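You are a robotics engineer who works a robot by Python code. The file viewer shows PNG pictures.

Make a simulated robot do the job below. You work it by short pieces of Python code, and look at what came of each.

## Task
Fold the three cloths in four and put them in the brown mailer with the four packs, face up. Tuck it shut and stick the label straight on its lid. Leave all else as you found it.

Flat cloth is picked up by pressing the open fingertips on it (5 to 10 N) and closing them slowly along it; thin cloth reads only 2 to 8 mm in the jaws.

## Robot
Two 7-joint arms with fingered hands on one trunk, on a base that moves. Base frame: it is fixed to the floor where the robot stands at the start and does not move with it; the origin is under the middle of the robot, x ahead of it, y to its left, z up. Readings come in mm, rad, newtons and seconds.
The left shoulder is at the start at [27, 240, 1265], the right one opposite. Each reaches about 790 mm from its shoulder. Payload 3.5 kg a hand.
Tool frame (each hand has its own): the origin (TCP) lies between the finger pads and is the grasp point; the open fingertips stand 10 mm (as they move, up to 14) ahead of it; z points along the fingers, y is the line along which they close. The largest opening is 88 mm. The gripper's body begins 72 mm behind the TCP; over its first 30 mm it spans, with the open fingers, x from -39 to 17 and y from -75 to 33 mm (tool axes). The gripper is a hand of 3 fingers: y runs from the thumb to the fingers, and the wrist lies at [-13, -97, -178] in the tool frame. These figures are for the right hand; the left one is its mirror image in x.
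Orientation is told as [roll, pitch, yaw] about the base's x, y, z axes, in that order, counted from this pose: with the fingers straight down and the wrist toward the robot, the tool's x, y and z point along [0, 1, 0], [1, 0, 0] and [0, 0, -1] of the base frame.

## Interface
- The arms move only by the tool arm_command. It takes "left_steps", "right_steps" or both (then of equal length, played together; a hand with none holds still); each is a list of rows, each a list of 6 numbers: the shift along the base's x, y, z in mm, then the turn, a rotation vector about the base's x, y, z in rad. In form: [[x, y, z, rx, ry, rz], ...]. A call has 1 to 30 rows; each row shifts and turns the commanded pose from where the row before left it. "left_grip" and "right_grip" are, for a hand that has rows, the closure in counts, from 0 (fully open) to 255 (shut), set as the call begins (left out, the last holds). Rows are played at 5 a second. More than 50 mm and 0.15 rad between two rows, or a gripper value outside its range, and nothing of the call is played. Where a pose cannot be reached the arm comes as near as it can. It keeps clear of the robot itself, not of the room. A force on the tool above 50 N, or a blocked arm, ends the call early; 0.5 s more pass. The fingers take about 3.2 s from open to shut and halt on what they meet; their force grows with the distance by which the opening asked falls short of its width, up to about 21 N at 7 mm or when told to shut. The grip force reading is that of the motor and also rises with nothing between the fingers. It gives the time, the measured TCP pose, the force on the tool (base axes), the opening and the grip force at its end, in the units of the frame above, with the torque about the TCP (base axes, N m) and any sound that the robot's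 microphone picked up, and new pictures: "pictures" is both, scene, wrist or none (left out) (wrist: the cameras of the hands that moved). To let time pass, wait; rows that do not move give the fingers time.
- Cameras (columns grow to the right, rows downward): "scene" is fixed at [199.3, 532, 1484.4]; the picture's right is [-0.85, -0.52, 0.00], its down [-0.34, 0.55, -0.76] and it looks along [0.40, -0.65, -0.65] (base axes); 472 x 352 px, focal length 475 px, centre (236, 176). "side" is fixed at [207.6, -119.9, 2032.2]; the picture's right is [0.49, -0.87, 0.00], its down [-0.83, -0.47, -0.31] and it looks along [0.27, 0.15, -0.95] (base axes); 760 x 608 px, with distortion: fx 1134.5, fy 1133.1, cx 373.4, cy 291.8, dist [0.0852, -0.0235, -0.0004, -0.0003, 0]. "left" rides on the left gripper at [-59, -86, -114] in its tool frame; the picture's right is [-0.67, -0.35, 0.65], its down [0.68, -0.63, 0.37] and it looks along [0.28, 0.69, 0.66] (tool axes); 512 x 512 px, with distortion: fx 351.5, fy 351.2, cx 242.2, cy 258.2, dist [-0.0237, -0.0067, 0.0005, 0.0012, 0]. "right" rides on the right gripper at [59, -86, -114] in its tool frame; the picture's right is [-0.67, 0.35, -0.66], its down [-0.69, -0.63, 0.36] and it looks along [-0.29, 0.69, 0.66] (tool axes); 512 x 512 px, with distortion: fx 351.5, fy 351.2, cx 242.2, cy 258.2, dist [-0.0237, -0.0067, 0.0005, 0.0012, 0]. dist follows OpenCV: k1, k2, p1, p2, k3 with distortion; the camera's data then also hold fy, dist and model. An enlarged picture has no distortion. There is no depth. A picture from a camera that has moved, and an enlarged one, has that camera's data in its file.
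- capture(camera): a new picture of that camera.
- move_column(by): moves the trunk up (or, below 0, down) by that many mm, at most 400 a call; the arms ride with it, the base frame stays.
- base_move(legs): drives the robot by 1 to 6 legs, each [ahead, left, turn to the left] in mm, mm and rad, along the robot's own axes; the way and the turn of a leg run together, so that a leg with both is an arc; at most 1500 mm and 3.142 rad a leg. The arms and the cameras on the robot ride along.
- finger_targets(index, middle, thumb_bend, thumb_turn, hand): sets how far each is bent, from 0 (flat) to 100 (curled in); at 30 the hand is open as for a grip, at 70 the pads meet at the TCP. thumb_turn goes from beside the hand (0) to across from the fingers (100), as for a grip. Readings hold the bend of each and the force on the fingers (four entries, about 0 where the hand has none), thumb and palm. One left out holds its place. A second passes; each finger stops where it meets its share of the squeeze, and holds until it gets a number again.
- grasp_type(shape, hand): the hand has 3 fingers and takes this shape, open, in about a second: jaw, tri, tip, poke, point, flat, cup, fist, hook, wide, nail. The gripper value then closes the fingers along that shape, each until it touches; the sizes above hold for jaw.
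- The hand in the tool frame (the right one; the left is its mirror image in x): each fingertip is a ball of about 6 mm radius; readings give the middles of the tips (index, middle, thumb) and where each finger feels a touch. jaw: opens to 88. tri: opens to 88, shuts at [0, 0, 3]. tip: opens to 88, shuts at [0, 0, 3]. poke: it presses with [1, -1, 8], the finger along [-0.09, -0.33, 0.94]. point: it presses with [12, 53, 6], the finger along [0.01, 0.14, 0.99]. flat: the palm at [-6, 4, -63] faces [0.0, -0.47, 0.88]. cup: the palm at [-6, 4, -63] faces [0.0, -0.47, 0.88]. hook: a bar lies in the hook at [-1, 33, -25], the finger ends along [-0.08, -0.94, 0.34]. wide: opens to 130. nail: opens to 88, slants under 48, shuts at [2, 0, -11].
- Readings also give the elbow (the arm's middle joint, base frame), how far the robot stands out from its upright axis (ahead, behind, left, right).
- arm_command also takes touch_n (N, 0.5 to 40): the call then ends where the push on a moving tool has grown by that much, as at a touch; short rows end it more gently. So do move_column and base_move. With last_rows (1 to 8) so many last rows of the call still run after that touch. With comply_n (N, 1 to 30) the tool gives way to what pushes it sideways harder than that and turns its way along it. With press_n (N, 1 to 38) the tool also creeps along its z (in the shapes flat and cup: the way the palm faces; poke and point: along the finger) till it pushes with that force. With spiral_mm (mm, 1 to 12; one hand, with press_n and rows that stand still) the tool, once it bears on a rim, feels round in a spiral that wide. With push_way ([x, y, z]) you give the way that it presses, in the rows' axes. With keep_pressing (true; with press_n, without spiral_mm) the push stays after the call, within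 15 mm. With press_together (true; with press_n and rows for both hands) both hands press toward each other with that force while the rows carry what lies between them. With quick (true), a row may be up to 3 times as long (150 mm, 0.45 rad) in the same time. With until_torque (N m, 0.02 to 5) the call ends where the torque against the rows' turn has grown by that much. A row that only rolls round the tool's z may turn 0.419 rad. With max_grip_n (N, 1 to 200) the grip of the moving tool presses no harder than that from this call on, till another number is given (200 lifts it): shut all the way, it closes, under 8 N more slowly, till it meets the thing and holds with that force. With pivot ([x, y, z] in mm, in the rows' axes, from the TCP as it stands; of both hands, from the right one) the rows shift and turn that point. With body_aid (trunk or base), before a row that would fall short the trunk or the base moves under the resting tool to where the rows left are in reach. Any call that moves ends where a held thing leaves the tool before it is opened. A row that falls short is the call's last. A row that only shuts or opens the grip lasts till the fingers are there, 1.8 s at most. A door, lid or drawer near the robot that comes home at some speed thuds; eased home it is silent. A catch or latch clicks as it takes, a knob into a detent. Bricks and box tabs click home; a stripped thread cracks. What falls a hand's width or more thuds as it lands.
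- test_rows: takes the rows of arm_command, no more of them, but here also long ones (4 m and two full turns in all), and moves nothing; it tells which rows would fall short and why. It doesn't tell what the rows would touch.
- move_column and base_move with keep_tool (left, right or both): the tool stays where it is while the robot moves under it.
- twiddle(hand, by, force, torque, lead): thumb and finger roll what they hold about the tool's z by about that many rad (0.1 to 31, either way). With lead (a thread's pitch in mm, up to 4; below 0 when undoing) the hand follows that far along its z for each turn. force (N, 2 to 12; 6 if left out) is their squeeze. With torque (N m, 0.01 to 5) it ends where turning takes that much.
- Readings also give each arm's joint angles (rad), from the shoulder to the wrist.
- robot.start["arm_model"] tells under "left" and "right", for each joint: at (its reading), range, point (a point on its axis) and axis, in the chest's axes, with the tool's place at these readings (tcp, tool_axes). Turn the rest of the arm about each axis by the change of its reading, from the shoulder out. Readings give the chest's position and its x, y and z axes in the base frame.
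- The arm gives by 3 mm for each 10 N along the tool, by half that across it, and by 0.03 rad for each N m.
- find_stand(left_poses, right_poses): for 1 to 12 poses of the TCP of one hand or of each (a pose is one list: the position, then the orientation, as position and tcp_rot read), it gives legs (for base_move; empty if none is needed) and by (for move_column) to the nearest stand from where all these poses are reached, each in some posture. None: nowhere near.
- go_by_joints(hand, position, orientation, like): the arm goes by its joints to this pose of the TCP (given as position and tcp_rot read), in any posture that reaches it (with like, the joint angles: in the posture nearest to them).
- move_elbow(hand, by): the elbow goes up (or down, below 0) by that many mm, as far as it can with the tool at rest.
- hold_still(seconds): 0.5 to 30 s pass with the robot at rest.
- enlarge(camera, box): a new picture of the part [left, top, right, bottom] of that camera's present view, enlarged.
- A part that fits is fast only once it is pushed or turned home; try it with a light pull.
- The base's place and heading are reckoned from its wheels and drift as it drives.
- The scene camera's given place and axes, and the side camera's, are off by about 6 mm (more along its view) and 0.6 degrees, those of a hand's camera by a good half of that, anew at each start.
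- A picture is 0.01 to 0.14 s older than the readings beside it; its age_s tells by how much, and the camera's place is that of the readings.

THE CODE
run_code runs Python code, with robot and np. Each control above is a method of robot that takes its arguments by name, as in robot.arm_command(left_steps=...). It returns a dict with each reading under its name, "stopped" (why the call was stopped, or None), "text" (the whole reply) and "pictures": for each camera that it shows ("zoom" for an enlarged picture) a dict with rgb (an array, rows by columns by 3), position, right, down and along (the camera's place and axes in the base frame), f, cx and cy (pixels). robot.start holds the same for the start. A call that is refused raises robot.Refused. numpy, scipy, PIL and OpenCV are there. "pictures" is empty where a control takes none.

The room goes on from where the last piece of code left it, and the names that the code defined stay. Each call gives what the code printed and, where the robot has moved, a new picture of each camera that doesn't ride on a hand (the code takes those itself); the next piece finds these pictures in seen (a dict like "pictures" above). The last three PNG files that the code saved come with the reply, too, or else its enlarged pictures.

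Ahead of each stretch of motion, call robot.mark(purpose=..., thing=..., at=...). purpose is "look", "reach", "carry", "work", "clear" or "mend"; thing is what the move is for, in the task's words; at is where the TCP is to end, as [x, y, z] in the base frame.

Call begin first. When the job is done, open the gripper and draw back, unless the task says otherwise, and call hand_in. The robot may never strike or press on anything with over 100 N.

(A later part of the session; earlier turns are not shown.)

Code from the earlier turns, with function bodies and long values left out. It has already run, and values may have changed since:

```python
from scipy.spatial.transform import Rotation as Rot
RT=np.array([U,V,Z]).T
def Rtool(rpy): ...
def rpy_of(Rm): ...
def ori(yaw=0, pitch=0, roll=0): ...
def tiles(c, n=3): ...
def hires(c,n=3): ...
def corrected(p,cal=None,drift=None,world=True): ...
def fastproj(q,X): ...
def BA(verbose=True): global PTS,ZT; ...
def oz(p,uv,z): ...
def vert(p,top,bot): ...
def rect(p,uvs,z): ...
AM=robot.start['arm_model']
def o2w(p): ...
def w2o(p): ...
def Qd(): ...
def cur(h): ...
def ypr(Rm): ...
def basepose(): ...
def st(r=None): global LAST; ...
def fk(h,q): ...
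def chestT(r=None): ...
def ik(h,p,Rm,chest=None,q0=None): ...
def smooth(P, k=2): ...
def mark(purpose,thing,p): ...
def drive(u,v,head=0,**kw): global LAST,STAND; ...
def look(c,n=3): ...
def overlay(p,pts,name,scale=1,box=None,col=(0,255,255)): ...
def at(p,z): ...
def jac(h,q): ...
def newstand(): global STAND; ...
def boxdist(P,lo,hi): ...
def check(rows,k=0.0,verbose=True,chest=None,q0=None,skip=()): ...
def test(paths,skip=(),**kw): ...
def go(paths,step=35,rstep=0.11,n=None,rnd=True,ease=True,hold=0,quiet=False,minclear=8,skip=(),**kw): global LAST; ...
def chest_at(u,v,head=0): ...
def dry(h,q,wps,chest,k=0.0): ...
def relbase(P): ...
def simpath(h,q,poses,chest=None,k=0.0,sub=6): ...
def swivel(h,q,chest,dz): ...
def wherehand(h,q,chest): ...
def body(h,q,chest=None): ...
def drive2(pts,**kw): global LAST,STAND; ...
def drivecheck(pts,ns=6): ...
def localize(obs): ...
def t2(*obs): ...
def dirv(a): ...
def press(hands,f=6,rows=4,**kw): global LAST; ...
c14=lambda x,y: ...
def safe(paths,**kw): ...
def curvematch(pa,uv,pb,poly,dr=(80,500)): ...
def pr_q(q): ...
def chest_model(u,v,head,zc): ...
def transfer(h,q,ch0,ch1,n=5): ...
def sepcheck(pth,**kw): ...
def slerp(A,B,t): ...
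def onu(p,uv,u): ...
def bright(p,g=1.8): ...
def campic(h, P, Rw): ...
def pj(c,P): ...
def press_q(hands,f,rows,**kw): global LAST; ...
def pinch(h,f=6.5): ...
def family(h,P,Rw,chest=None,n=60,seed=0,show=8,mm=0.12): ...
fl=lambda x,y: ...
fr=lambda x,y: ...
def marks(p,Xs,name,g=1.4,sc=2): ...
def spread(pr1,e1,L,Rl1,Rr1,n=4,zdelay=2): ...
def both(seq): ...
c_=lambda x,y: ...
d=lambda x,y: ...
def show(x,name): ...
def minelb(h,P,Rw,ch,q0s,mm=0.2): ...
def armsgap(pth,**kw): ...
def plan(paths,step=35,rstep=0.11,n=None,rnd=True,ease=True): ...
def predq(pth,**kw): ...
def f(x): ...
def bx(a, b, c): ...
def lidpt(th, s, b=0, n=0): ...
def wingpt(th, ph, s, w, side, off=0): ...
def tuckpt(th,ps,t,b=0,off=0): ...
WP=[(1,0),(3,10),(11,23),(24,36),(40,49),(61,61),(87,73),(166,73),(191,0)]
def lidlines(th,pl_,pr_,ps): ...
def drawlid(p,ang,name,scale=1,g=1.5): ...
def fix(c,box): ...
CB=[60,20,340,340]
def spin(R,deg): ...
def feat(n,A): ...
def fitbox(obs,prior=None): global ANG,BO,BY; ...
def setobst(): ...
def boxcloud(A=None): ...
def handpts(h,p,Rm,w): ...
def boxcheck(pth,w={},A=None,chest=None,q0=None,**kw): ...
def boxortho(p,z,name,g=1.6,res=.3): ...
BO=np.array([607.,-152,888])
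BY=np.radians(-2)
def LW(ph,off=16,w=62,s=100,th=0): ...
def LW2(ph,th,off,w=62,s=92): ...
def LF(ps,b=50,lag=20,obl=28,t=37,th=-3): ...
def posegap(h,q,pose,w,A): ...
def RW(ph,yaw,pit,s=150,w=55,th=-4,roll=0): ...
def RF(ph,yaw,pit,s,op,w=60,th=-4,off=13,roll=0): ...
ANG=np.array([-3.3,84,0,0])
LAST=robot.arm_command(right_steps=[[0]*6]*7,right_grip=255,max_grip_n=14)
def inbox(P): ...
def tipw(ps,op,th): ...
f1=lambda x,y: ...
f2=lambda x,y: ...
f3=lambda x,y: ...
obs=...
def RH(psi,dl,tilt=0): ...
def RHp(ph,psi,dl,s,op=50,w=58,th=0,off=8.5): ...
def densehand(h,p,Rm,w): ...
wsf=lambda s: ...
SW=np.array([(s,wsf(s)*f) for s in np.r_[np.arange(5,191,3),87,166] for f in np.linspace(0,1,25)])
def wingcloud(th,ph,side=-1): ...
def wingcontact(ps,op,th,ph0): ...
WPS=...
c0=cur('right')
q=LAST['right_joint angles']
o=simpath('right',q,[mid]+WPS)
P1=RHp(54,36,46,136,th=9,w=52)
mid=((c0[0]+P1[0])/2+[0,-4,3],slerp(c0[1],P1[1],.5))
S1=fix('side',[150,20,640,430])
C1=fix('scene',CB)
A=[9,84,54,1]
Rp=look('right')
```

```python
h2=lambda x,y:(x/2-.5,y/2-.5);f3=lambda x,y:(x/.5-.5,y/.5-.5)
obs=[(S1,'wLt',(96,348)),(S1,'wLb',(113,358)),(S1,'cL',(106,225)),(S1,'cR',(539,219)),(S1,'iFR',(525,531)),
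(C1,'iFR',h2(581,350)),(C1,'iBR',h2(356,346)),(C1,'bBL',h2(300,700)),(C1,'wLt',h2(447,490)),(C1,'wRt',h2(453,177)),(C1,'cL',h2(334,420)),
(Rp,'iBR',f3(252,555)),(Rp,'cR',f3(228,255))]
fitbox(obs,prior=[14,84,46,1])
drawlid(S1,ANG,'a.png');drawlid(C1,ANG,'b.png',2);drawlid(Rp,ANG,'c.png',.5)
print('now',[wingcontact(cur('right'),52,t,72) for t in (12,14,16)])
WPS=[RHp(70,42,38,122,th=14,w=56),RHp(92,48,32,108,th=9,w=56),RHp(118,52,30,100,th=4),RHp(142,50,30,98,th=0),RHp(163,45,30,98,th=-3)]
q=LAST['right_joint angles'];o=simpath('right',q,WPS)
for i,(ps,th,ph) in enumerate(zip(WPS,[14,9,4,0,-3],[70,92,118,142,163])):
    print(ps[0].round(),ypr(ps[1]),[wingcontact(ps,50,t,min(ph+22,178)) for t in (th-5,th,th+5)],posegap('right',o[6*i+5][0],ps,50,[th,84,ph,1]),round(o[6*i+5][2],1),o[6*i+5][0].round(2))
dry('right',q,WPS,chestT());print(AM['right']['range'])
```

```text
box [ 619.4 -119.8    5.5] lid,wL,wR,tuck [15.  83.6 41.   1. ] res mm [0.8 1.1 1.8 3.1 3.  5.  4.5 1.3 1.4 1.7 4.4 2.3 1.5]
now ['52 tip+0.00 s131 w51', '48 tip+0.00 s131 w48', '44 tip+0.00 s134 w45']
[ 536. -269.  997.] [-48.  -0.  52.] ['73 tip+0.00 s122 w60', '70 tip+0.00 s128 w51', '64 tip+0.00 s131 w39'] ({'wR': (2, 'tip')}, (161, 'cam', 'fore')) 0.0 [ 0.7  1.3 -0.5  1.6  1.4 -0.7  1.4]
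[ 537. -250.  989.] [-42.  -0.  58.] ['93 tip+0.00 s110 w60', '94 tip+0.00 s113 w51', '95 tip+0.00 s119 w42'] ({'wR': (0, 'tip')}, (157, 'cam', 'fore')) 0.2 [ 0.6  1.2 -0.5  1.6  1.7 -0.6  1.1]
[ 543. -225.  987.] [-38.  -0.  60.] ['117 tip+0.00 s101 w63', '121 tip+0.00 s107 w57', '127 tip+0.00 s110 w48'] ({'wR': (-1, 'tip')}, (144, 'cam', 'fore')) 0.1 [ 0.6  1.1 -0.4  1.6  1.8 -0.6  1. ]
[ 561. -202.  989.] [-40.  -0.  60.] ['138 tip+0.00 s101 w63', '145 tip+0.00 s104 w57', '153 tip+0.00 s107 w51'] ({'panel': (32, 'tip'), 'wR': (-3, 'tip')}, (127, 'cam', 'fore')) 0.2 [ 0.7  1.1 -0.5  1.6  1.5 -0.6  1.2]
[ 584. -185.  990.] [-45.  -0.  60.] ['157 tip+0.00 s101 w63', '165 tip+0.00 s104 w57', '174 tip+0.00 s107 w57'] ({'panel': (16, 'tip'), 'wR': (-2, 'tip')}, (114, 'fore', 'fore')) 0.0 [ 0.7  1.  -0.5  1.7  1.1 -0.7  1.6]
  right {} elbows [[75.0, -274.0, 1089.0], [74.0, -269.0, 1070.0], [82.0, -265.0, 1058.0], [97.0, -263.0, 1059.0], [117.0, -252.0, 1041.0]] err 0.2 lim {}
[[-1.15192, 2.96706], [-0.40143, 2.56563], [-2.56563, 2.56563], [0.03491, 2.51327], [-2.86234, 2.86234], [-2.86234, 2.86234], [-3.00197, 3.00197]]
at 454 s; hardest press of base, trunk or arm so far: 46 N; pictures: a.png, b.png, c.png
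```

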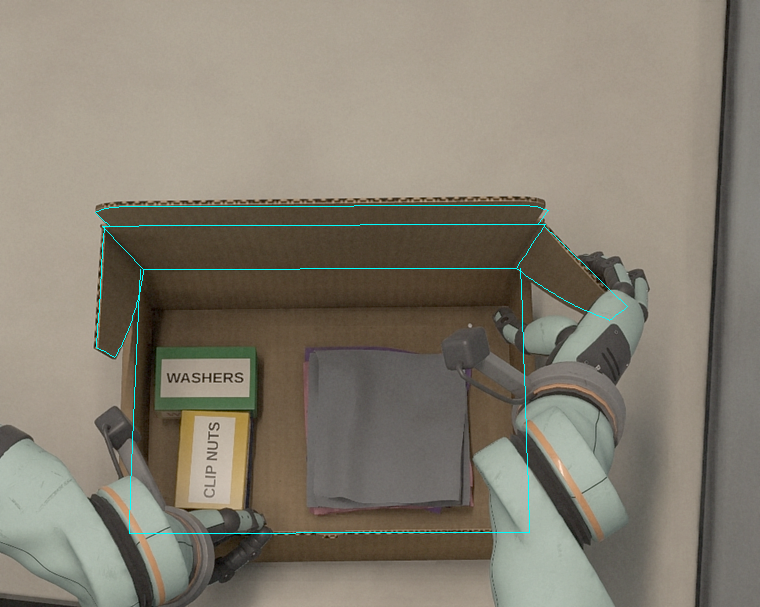

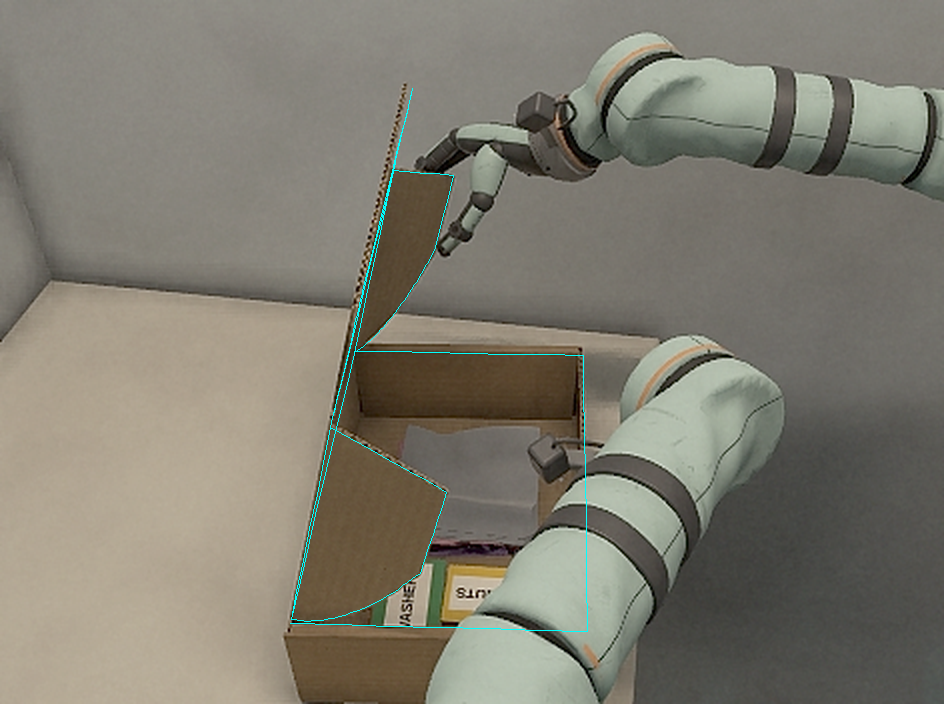

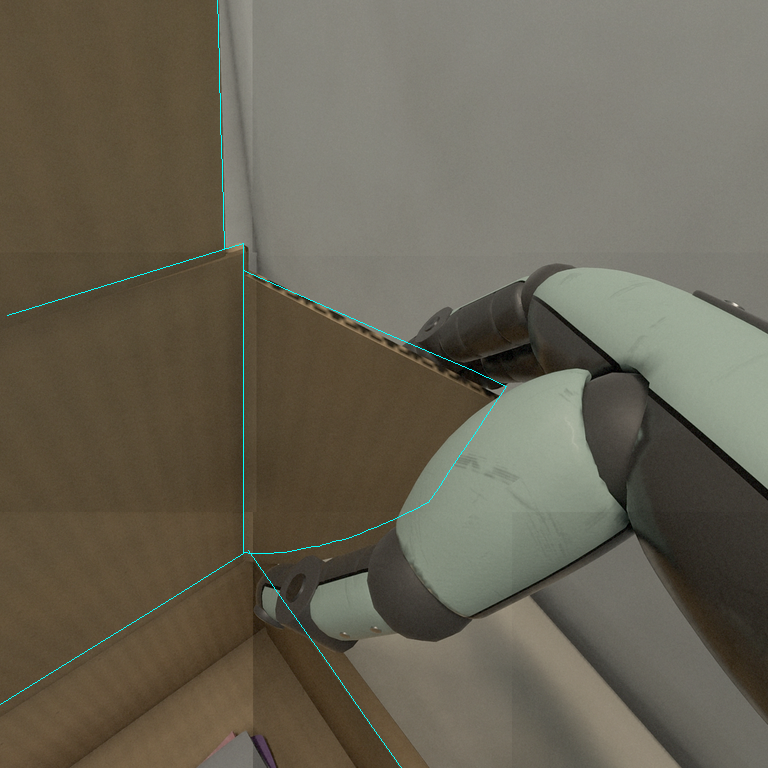

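```python
print(tipw(cur('right'),52,15))
WPS=[RHp(66,40,43,134,th=13,w=47),RHp(92,46,37,128,th=10,w=50),RHp(118,52,31,110,th=4,w=56),RHp(142,50,30,100,th=0),RHp(163,45,30,98,th=-3)]
mark('work','right wing of the mailer lid',WPS[2][0])
go({'right':WPS[:3]},step=10,rstep=.08,skip=('box',),touch_n=9)
S1=fix('side',[150,20,640,430]);C1=fix('scene',CB)
A=[4,84,120,1]
drawlid(S1,A,'a.png');drawlid(C1,A,'b.png',2)
Rp=look('right');drawlid(Rp,A,'c.png',.5);print(LAST.get('right_touch'))
```

```text
(136, 40, 44)
t 456.6 stopped None base [ 81.9 267.1 -21. ] chest [  92.2  260.7 1161.4] bow 7.3 out [660.0, 250.0, 310.0, 570.0] trunk [-237.0, 217.0]
  left [417.9 -86.  887.7] ypr [130.1 -55.1   0.2] F [ 0.   2.6 11.6] w 1.7 gf 3.0 ff [2.1, 12.2, 0.1, 0.0, 0.0, 0.0] elb [ 435.5  251.1 1088. ] q [1.5, -0.05, -1.3, 1.28, 1.5, -1.67, -1.5]
  right [ 544.7 -226.2  996. ] ypr [-38.4  -0.   59.2] F [ 0.9 -3.7  1.6] w 50.2 gf 0.1 ff [2.2, 0.0, 0.1, 0.1, 0.1, 0.1] elb [  82.8 -265.3 1069. ] q [0.65, 1.18, -0.46, 1.6, 1.72, -0.59, 1.04]
  >> right joints allow a turn about the tool's z of: [2.094, -1.571] | hardest press of base, trunk or arm so far: 46 N | stops so far: 2
[[7.5, 30.2, 10.3], None, None]
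at 457 s; hardest press of base, trunk or arm so far: 46 N; pictures: scene, side, a.png, b.png, c.png
```

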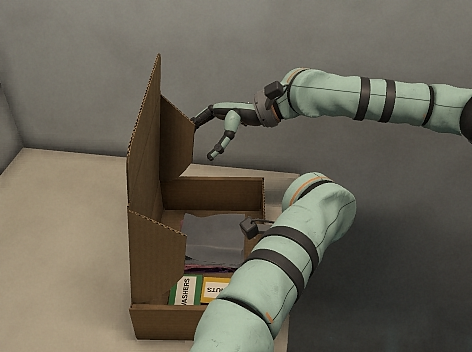

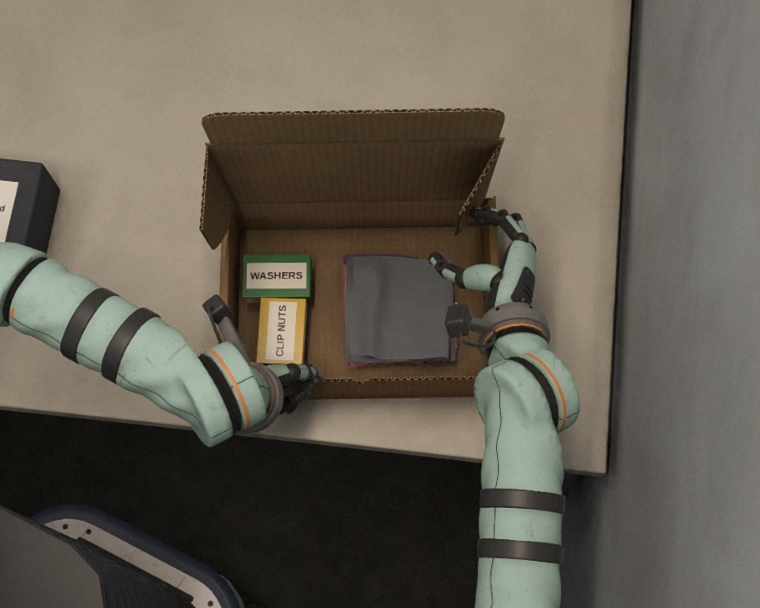

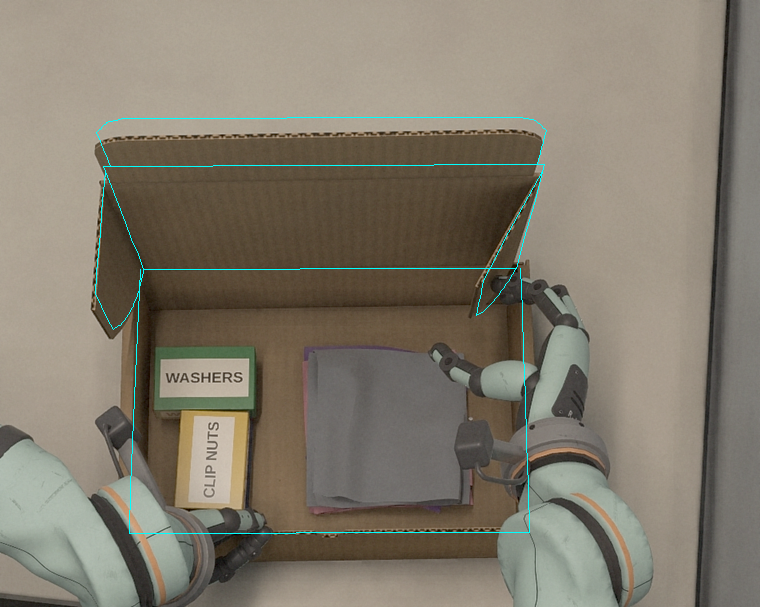

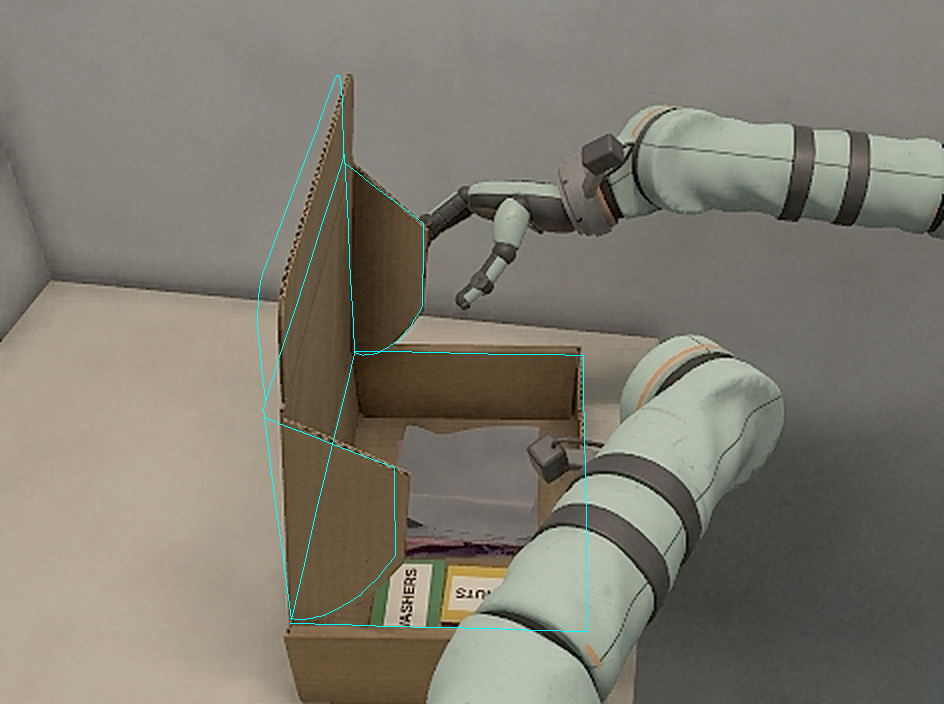

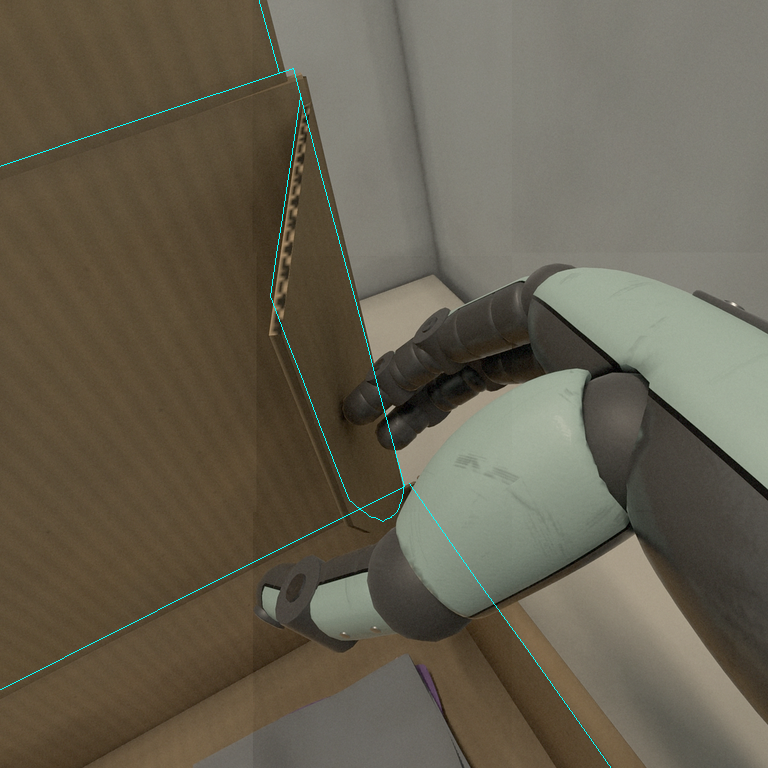

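```python
WPS=[RHp(142,50,30,103,th=2),RHp(166,45,30,100,th=-1)]
mark('work','right wing of the mailer lid',WPS[1][0])
go({'right':WPS},step=10,rstep=.08,skip=('box',),touch_n=9)
S1=fix('side',[150,20,640,430]);C1=fix('scene',CB)
A=[0,84,167,1]
drawlid(S1,A,'a.png');drawlid(C1,A,'b.png',2)
Rp=look('right');drawlid(Rp,A,'c.png',.5);print(LAST.get('right_touch'))
```

```text
t 459.4 stopped None base [ 81.9 267.1 -21. ] chest [  92.5  261.  1160.2] bow 7.3 out [670.0, 250.0, 310.0, 550.0] trunk [-237.0, 217.0]
  left [417.9 -86.  887.7] ypr [130.1 -55.1   0.2] F [ 0.7  2.4 10.8] w 1.7 gf 3.4 ff [1.9, 11.3, 0.1, 0.1, 0.0, 0.1] elb [ 436.4  250.7 1088. ] q [1.5, -0.06, -1.3, 1.28, 1.5, -1.68, -1.5]
  right [ 583.  -183.2  991.6] ypr [-44.9  -0.4  60. ] F [ 0.3 -1.5 -0.5] w 51.2 gf 0.1 ff [1.6, 0.0, 0.0, 0.0, 0.0, 0.0] elb [ 115.2 -252.9 1047. ] q [0.72, 1.06, -0.52, 1.68, 1.16, -0.64, 1.62]
  >> right joints allow a turn about the tool's z of: [1.92, -0.175] | hardest press of base, trunk or arm so far: 46 N | stops so far: 2
[[7.8, 33.4, 10.2], None, None]
at 459 s; hardest press of base, trunk or arm so far: 46 N; pictures: scene, side, a.png, b.png, c.png
```

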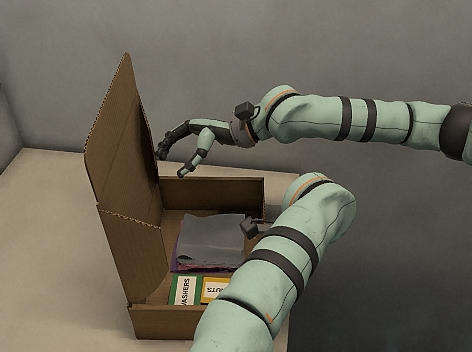

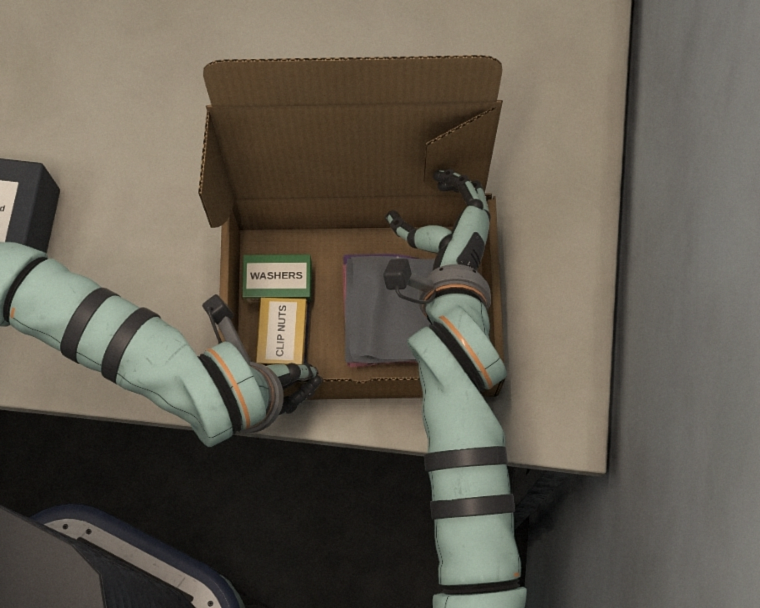

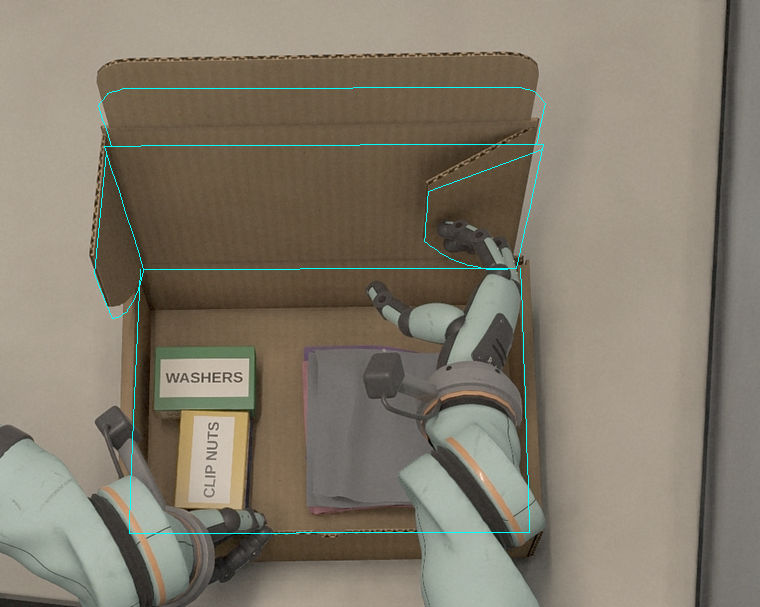

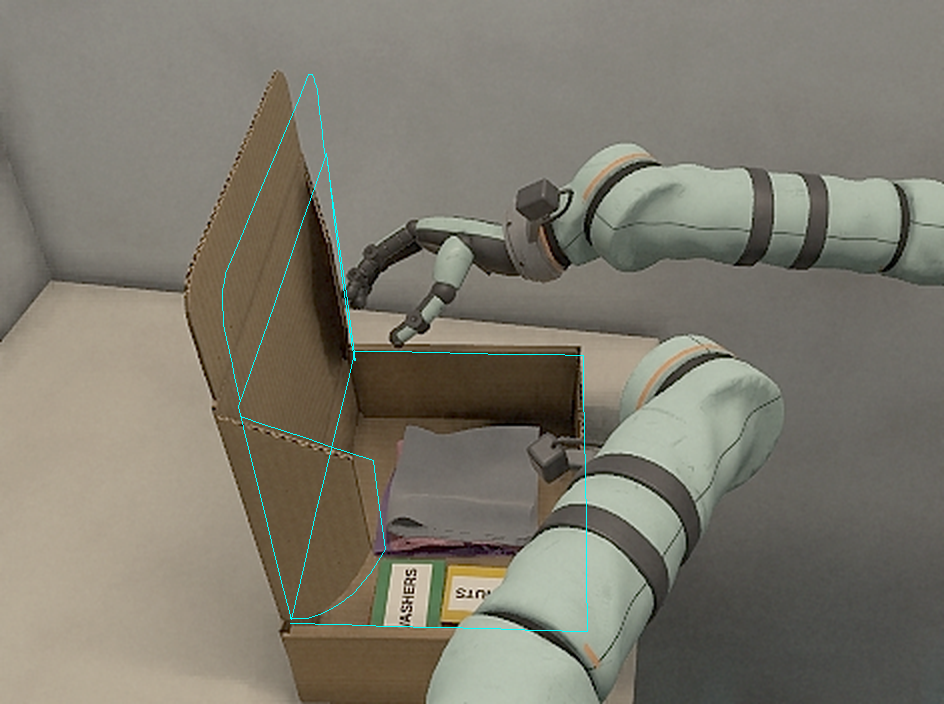

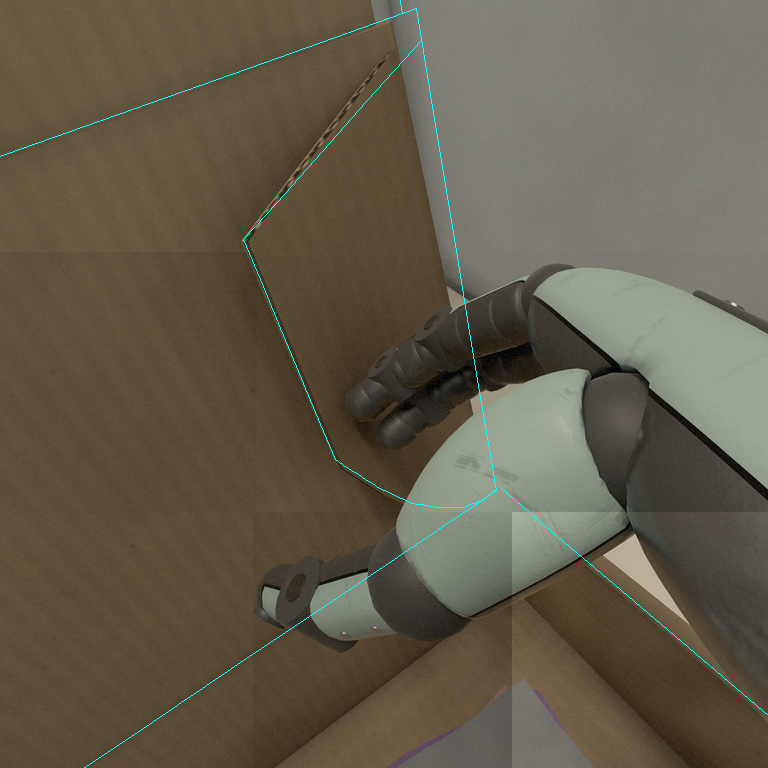

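```python
obs=[(S1,'wLt',(91,256)),(S1,'wLb',(108,307)),(S1,'cL',(109,128)),(S1,'cR',(532,120)),(S1,'iFR',(525,531)),(S1,'wRt',(428,183)),(S1,'oFR',(541,532)),(S1,'bFR',(529,557)),
(C1,'iFR',h2(579,350)),(C1,'bBL',h2(300,700)),(C1,'wLt',h2(353,459)),(C1,'cL',h2(217,400)),
(Rp,'wRt',f3(246,239)),(Rp,'wRb',f3(338,460)),(Rp,'cR',f3(374,24))]
fitbox(obs,prior=[-4,84,160,1])
drawlid(S1,ANG,'a.png');drawlid(C1,ANG,'b.png',2);drawlid(Rp,ANG,'c.png',.5)
print(tipw(cur('right'),51,ANG[0]))
```

```text
box [ 620.9 -118.1    5.9] lid,wL,wR,tuck [ -3.4  83.2 160.4   1. ] res mm [0.9 0.5 0.2 2.4 3.7 1.2 0.2 1.6 5.1 2.8 0.4 2.  2.7 0.9 0.9]
(99, 60, 159)
at 459 s; hardest press of base, trunk or arm so far: 46 N; pictures: a.png, b.png, c.png
```

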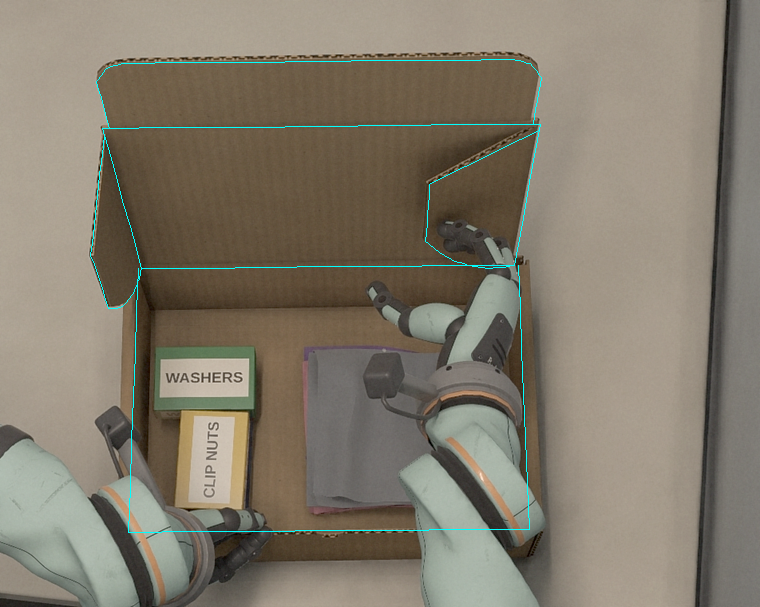

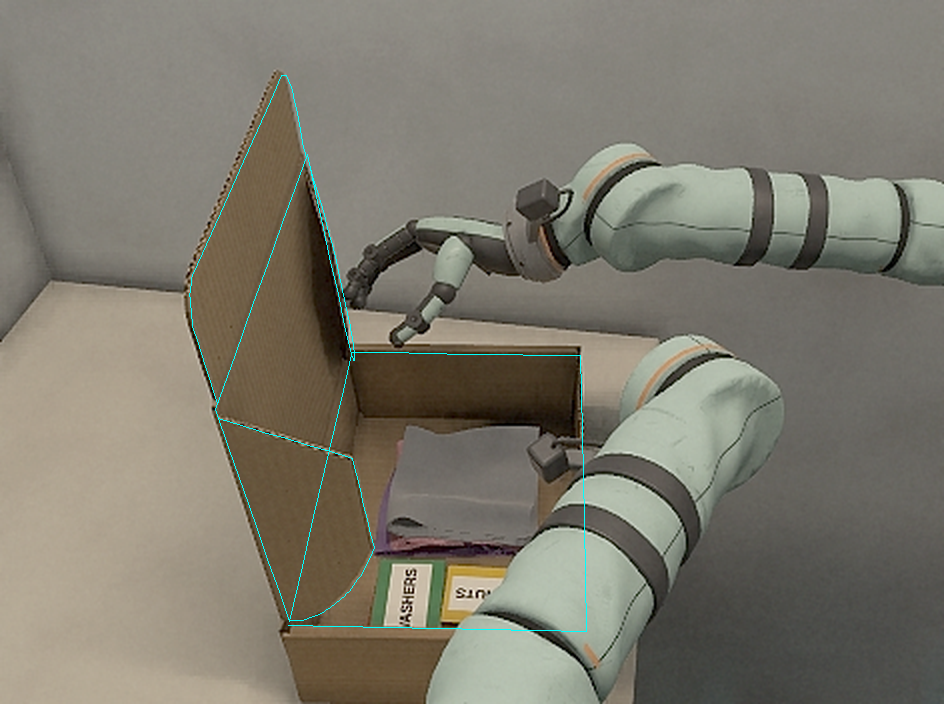

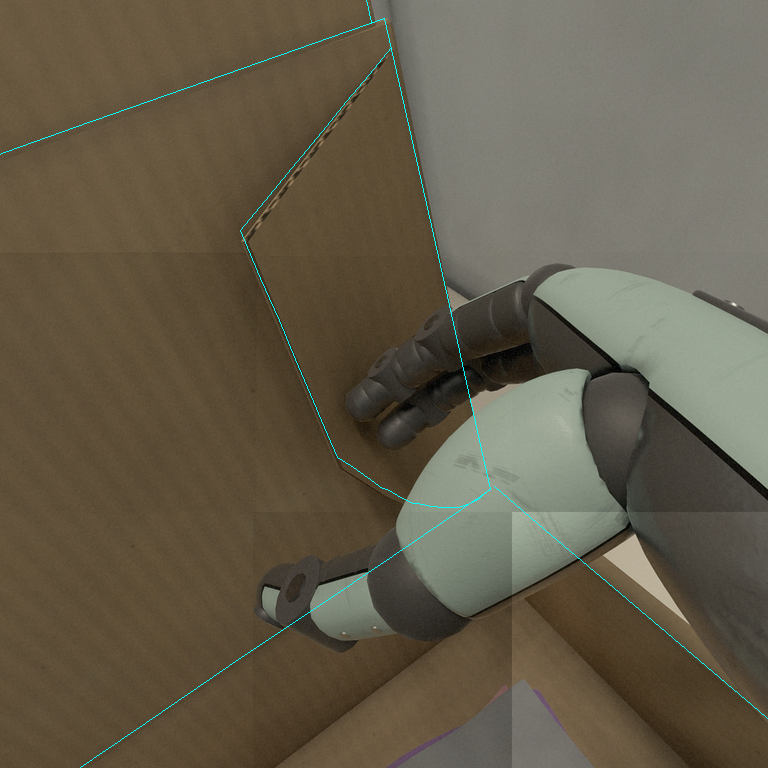

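```python
E=RHp(172,45,30,100,th=-5.5,w=60)
print(E[0].round(),cur('right')[0],[wingcontact(E,50,t,179) for t in (-3,-5,-7)])
yb=np.degrees(BY)
O1=(bx(-85,-62,118),RH(42,32));O2=(bx(-120,-45,200),slerp(RH(42,32),ori(yb,15),.55));O3=(bx(-85,-30,298),ori(yb,15))
q=LAST['right_joint angles'];seq=[E,O1,O2,O3];o=simpath('right',q,seq)
for i,(ps,A) in enumerate(zip(seq,[[-5,84,172,1],[5,84,88,1],[7,84,88,1],[7,84,88,1]])):
    print(ps[0].round(),posegap('right',o[6*i+5][0],ps,50,A),round(o[6*i+5][2],1),o[6*i+5][0].round(2))
dry('right',q,seq,chestT())
def TP(th,ps,lead,t=40,b=-30): return (tuckpt(th,ps,t,b)-RT.T@ori(yb,th+ps+lead)@[0,0,3],ori(yb,th+ps+lead))
seq=[(bx(-25,-30,295),ori(yb,8)),TP(6,1,0),TP(6,15,20),TP(2,45,10),TP(-4,75,-5),TP(-9,103,-15)]
q=o[-1][0];o=simpath('right',q,seq)
for i,(ps,A,op) in enumerate(zip(seq,[[6,84,88,1],[6,84,88,1],[6,84,88,15],[2,84,88,45],[-4,84,88,75],[-9,84,88,103]],[50,50,2,2,2,2])):
    print(ps[0].round(),ypr(ps[1]),posegap('right',o[6*i+5][0],ps,op,A),round(o[6*i+5][2],1),o[6*i+5][0].round(2))
dry('right',q,seq,chestT())
boxortho(S1,850,'a.png')
```

```text
[ 598. -177.  992.] [ 583.  -183.2  991.6] ['178 tip+0.00 s107 w60', '174 tip+0.00 s107 w60', '171 tip+0.00 s107 w63']
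[ 598. -177.  992.] ({'panel': (7, 'tip'), 'wR': (-2, 'tip')}, (107, 'fore', 'fore')) 0.0 [ 0.8  1.  -0.5  1.6  1.1 -0.7  1.6]
[ 543. -188. 1006.] ({'wR': (13, 'pip')}, (97, 'cam', 'fore')) 0.3 [ 0.6  1.1 -0.4  1.9  1.1 -0.7  1.8]
[ 506. -175. 1088.] ({}, (98, 'cam', 'fore')) 0.0 [ 0.9  1.4 -0.5  1.9  1.6 -0.9  1.1]
[ 539. -157. 1186.] ({'tuck': (30, 'tip')}, (162, 'cam', 'fore')) 0.0 [ 1.4  1.3 -0.7  1.7  1.8 -1.4  0.7]
  right {} elbows [[132.0, -248.0, 1041.0], [79.0, -264.0, 1055.0], [73.0, -283.0, 1158.0], [160.0, -265.0, 1201.0]] err 0.3 lim {}
[ 599. -150. 1183.] [5.9 8.  0. ] ({'tuck': (22, 'ttip')}, (147, 'upper', 'fore')) 0.0 [ 1.6  1.  -0.8  1.4  1.9 -1.5  0.7]
[ 598. -151. 1128.] [5.9 7.  0. ] ({'tuck': (24, 'ttip')}, (146, 'upper', 'fore')) 0.1 [ 1.4  1.  -0.8  1.4  1.8 -1.4  0.7]
[ 587. -152. 1125.] [ 5.9 41.   0. ] ({'panel': (31, 'ttip'), 'tuck': (-1, 'ttip')}, (69, 'cam', 'fore')) 0.0 [ 0.9  1.1 -0.5  1.9  1.1 -0.7  0.7]
[ 585. -152. 1115.] [ 5.9 57.   0. ] ({'panel': (32, 'ttip'), 'tuck': (0, 'ttip')}, (43, 'cam', 'fore')) 0.0 [ 0.7  1.  -0.3  1.9  0.7 -0.5  0.7]
[ 597. -151. 1100.] [ 5.9 66.   0. ] ({'panel': (33, 'tip'), 'tuck': (0, 'ttip')}, (49, 'cam', 'cam')) 0.2 [ 0.6  0.8 -0.3  1.8  0.5 -0.2  0.6]
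[ 612. -149. 1082.] [ 5.9 79.   0. ] ({'panel': (31, 'tip'), 'tuck': (0, 'tip')}, (53, 'cam', 'cam')) 0.0 [ 0.6  0.6 -0.2  1.6  0.3  0.1  0.4]
  right {} elbows [[232.0, -228.0, 1212.0], [223.0, -236.0, 1184.0], [140.0, -266.0, 1104.0], [124.0, -245.0, 1030.0], [130.0, -217.0, 986.0], [144.0, -176.0, 946.0]] err 0.3 lim {}
at 459 s; hardest press of base, trunk or arm so far: 46 N; pictures: a.png
```

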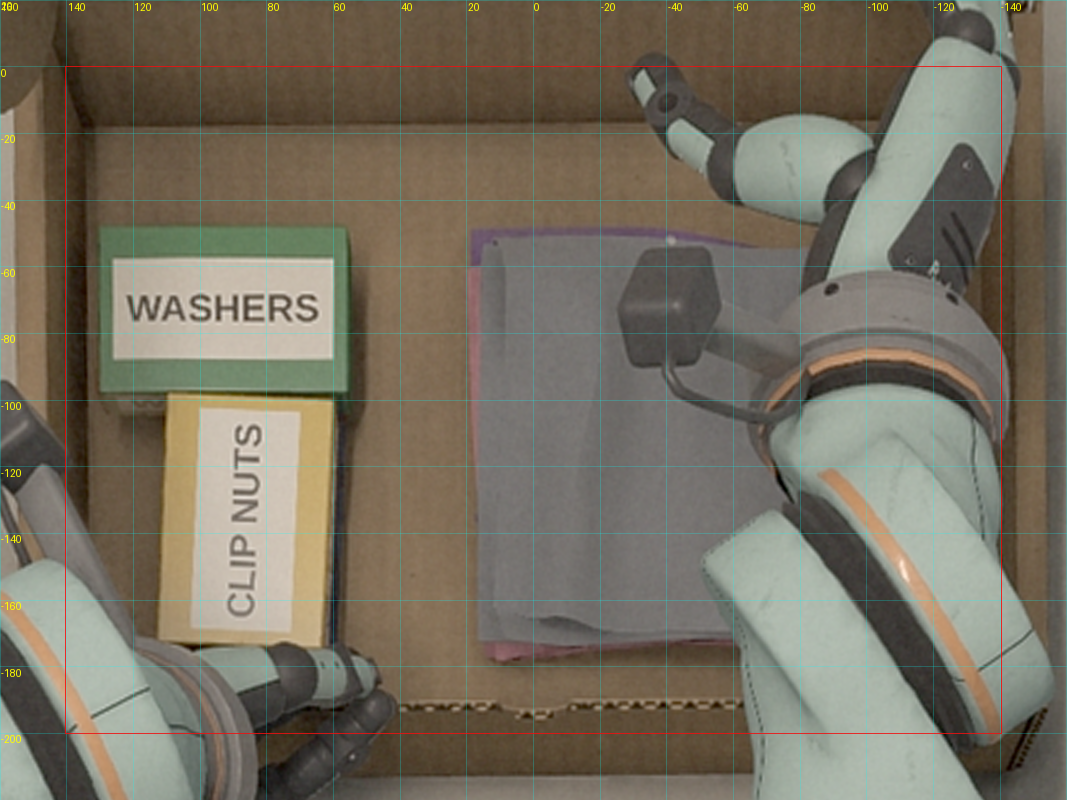

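```python
mark('work','right wing of the mailer lid',E[0])
go({'right':[E]},step=8,skip=('box',),touch_n=9)
S0=fix('side',[150,20,640,430])
mark('reach','tuck flap of the mailer',O3[0])
go({'right':[O1,O2,O3]},step=26,rstep=.11,skip=('box',))
S1=fix('side',[150,20,640,430]);C1=fix('scene',CB)
A=[4,84,88,1]
drawlid(S1,A,'a.png');drawlid(C1,A,'b.png',2)
Rp=look('right');drawlid(Rp,A,'c.png',.5);print(LAST.get('right_touch'))
```

```text
t 460.5 stopped None base [ 81.9 267.1 -21. ] chest [  92.8  261.1 1160.2] bow 7.3 out [680.0, 250.0, 310.0, 540.0] trunk [-237.0, 217.0]
  left [417.9 -86.  887.7] ypr [130.2 -55.1   0.2] F [ 0.3  2.3 11. ] w 1.7 gf 3.0 ff [2.0, 11.7, 0.0, 0.0, 0.0, 0.1] elb [ 436.4  250.7 1088. ] q [1.5, -0.06, -1.3, 1.28, 1.5, -1.68, -1.5]
  right [ 598.2 -177.   991.9] ypr [-44.9  -0.   59.7] F [-0.3  0.1 -0.5] w 51.2 gf 0.1 ff [1.6, 0.0, 0.1, 0.0, 0.0, 0.0] elb [ 130.5 -247.5 1043. ] q [0.76, 1.01, -0.53, 1.64, 1.13, -0.66, 1.63]
  >> right joints allow a turn about the tool's z of: [1.92, -0.349] | hardest press of base, trunk or arm so far: 46 N | stops so far: 2
t 464.6 stopped None base [ 81.9 267.1 -21. ] chest [  93.   261.2 1160.2] bow 7.4 out [630.0, 250.0, 310.0, 540.0] trunk [-237.0, 217.0]
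  left [418.  -85.9 887.5] ypr [130.2 -55.1   0.2] F [ 0.2  2.  11. ] w 1.7 gf 1.9 ff [2.3, 11.0, 0.0, 0.1, 0.0, 0.0] elb [ 435.1  250.2 1088. ] q [1.5, -0.06, -1.3, 1.27, 1.5, -1.68, -1.5]
  right [ 540.7 -156.7 1184.3] ypr [ 6.  14.7  0.3] F [ 1.1 -0.8 -1.3] w 51.5 gf 0.1 ff [0.0, 0.0, 0.0, 0.0, 0.0, 0.0] elb [ 160.6 -263.5 1200. ] q [1.37, 1.25, -0.65, 1.71, 1.83, -1.4, 0.72]
  >> right joints allow a turn about the tool's z of: [2.269, -1.396] | hardest press of base, trunk or arm so far: 46 N | stops so far: 2
None
at 465 s; hardest press of base, trunk or arm so far: 46 N; pictures: scene, side, a.png, b.png, c.png
```

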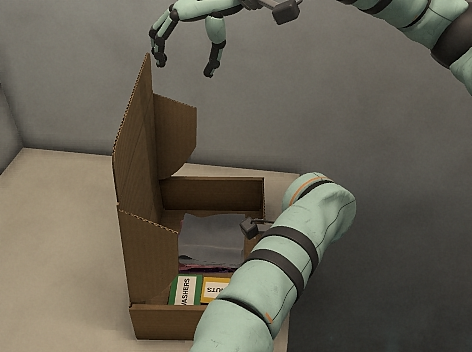

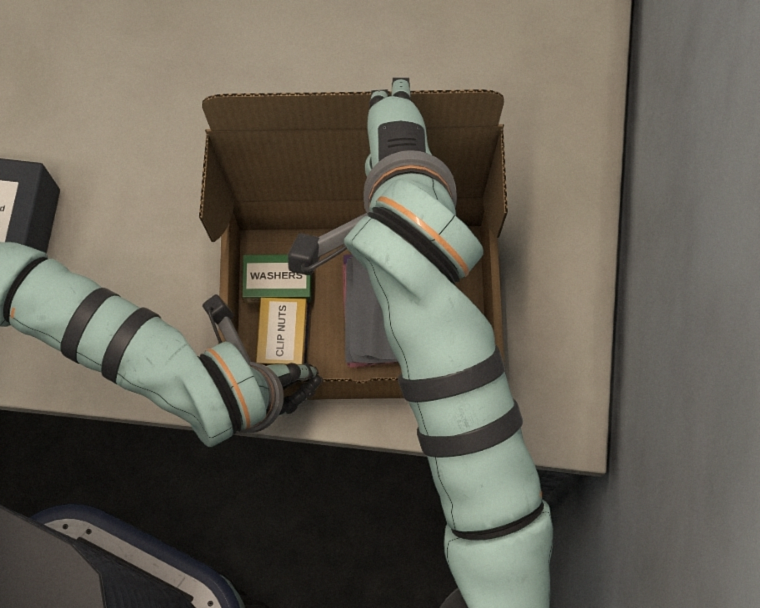

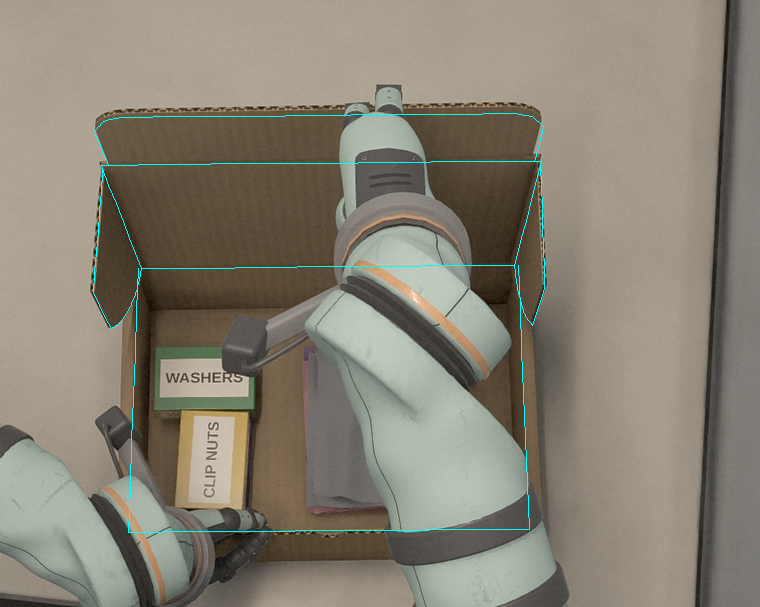

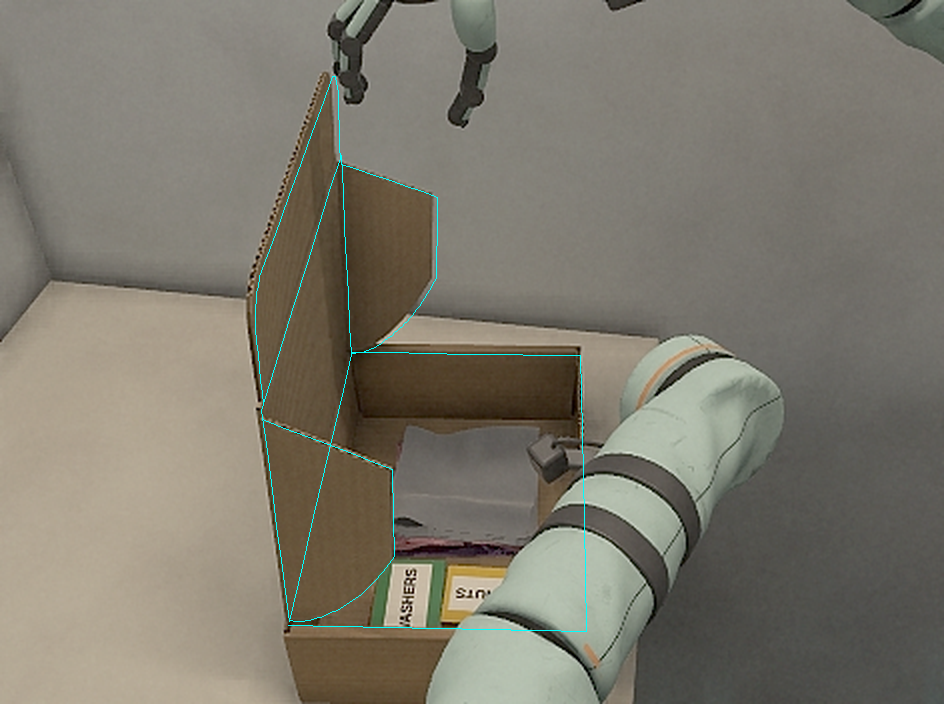

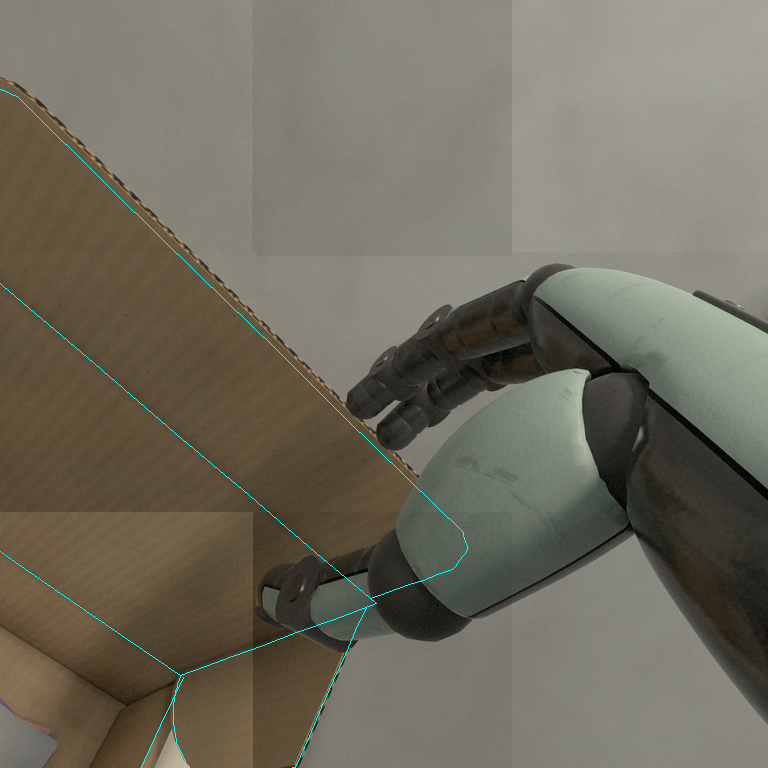

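```python
obs=[(S1,'wLt',(92,290)),(S1,'wLb',(110,327)),(S1,'cL',(107,162)),(S1,'cR',(534,155)),(S1,'wRt',(547,284)),(S1,'wRb',(533,325)),
(C1,'iFR',h2(579,350)),(C1,'bBL',h2(300,700)),(C1,'wLt',h2(392,468)),(C1,'cL',h2(260,403)),(C1,'wRt',h2(435,196)),(C1,'cR',h2(341,161)),(Rp,'iBR',f3(183,678))]
fitbox(obs,prior=[3.5,84,88,0.5]);yb=np.degrees(BY)
th0=ANG[0]
G=TP(th0,.5,3,t=36);pre=(bx(-28,-30,292),ori(yb,10))
mark('reach','tuck flap of the mailer',G[0])
go({'right':[pre,(G[0]+[-2,0,22],G[1]),G]},step=18,skip=('box',),quiet=True)
LAST=robot.arm_command(right_steps=[[0]*6]*3,right_grip=255,max_grip_n=14);st();print(LAST.get('right_touch'))
if LAST['right_grip_width']>4:
    LAST=robot.arm_command(right_steps=[[0]*6]*1,right_grip=255);st();print(LAST.get('right_touch'))
Rp=look('right');drawlid(Rp,ANG,'c.png',.5)
```

```text
box [ 620.7 -118.2    6.1] lid,wL,wR,tuck [ 3.4 83.3 87.6  0.5] res mm [0.1 0.4 0.8 1.2 0.8 1.7 4.5 2.7 1.  0.7 0.4 3.9 0.6]
t 469.8 stopped None base [ 81.9 267.1 -21. ] chest [  93.7  261.1 1160.2] bow 7.4 out [680.0, 250.0, 310.0, 480.0] trunk [-237.0, 217.0]
  left [418.  -86.  887.5] ypr [130.2 -55.1   0.2] F [ 0.3  2.4 10.9] w 1.7 gf 3.2 ff [2.4, 10.9, 0.0, 0.0, 0.0, 0.0] elb [ 435.1  250.2 1088. ] q [1.5, -0.06, -1.3, 1.28, 1.5, -1.68, -1.5]
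  right [ 609.5 -149.9 1124.9] ypr [6.3 7.1 0. ] F [ 2.7 -0.5  0.9] w 0.0 gf 13.7 ff [6.7, 5.4, 0.0, 0.0, 12.3, 0.0] elb [ 231.5 -229.4 1182. ] q [1.44, 1.0, -0.77, 1.4, 1.76, -1.44, 0.62]
  >> right joints allow a turn about the tool's z of: [2.269, -1.047] | hardest press of base, trunk or arm so far: 46 N | stops so far: 2
[[5.5, -0.4, 2.9], [-9.2, -0.8, 3.3], [-0.1, -3.6, 3.2]]
at 470 s; hardest press of base, trunk or arm so far: 46 N; pictures: scene, side, c.png
```

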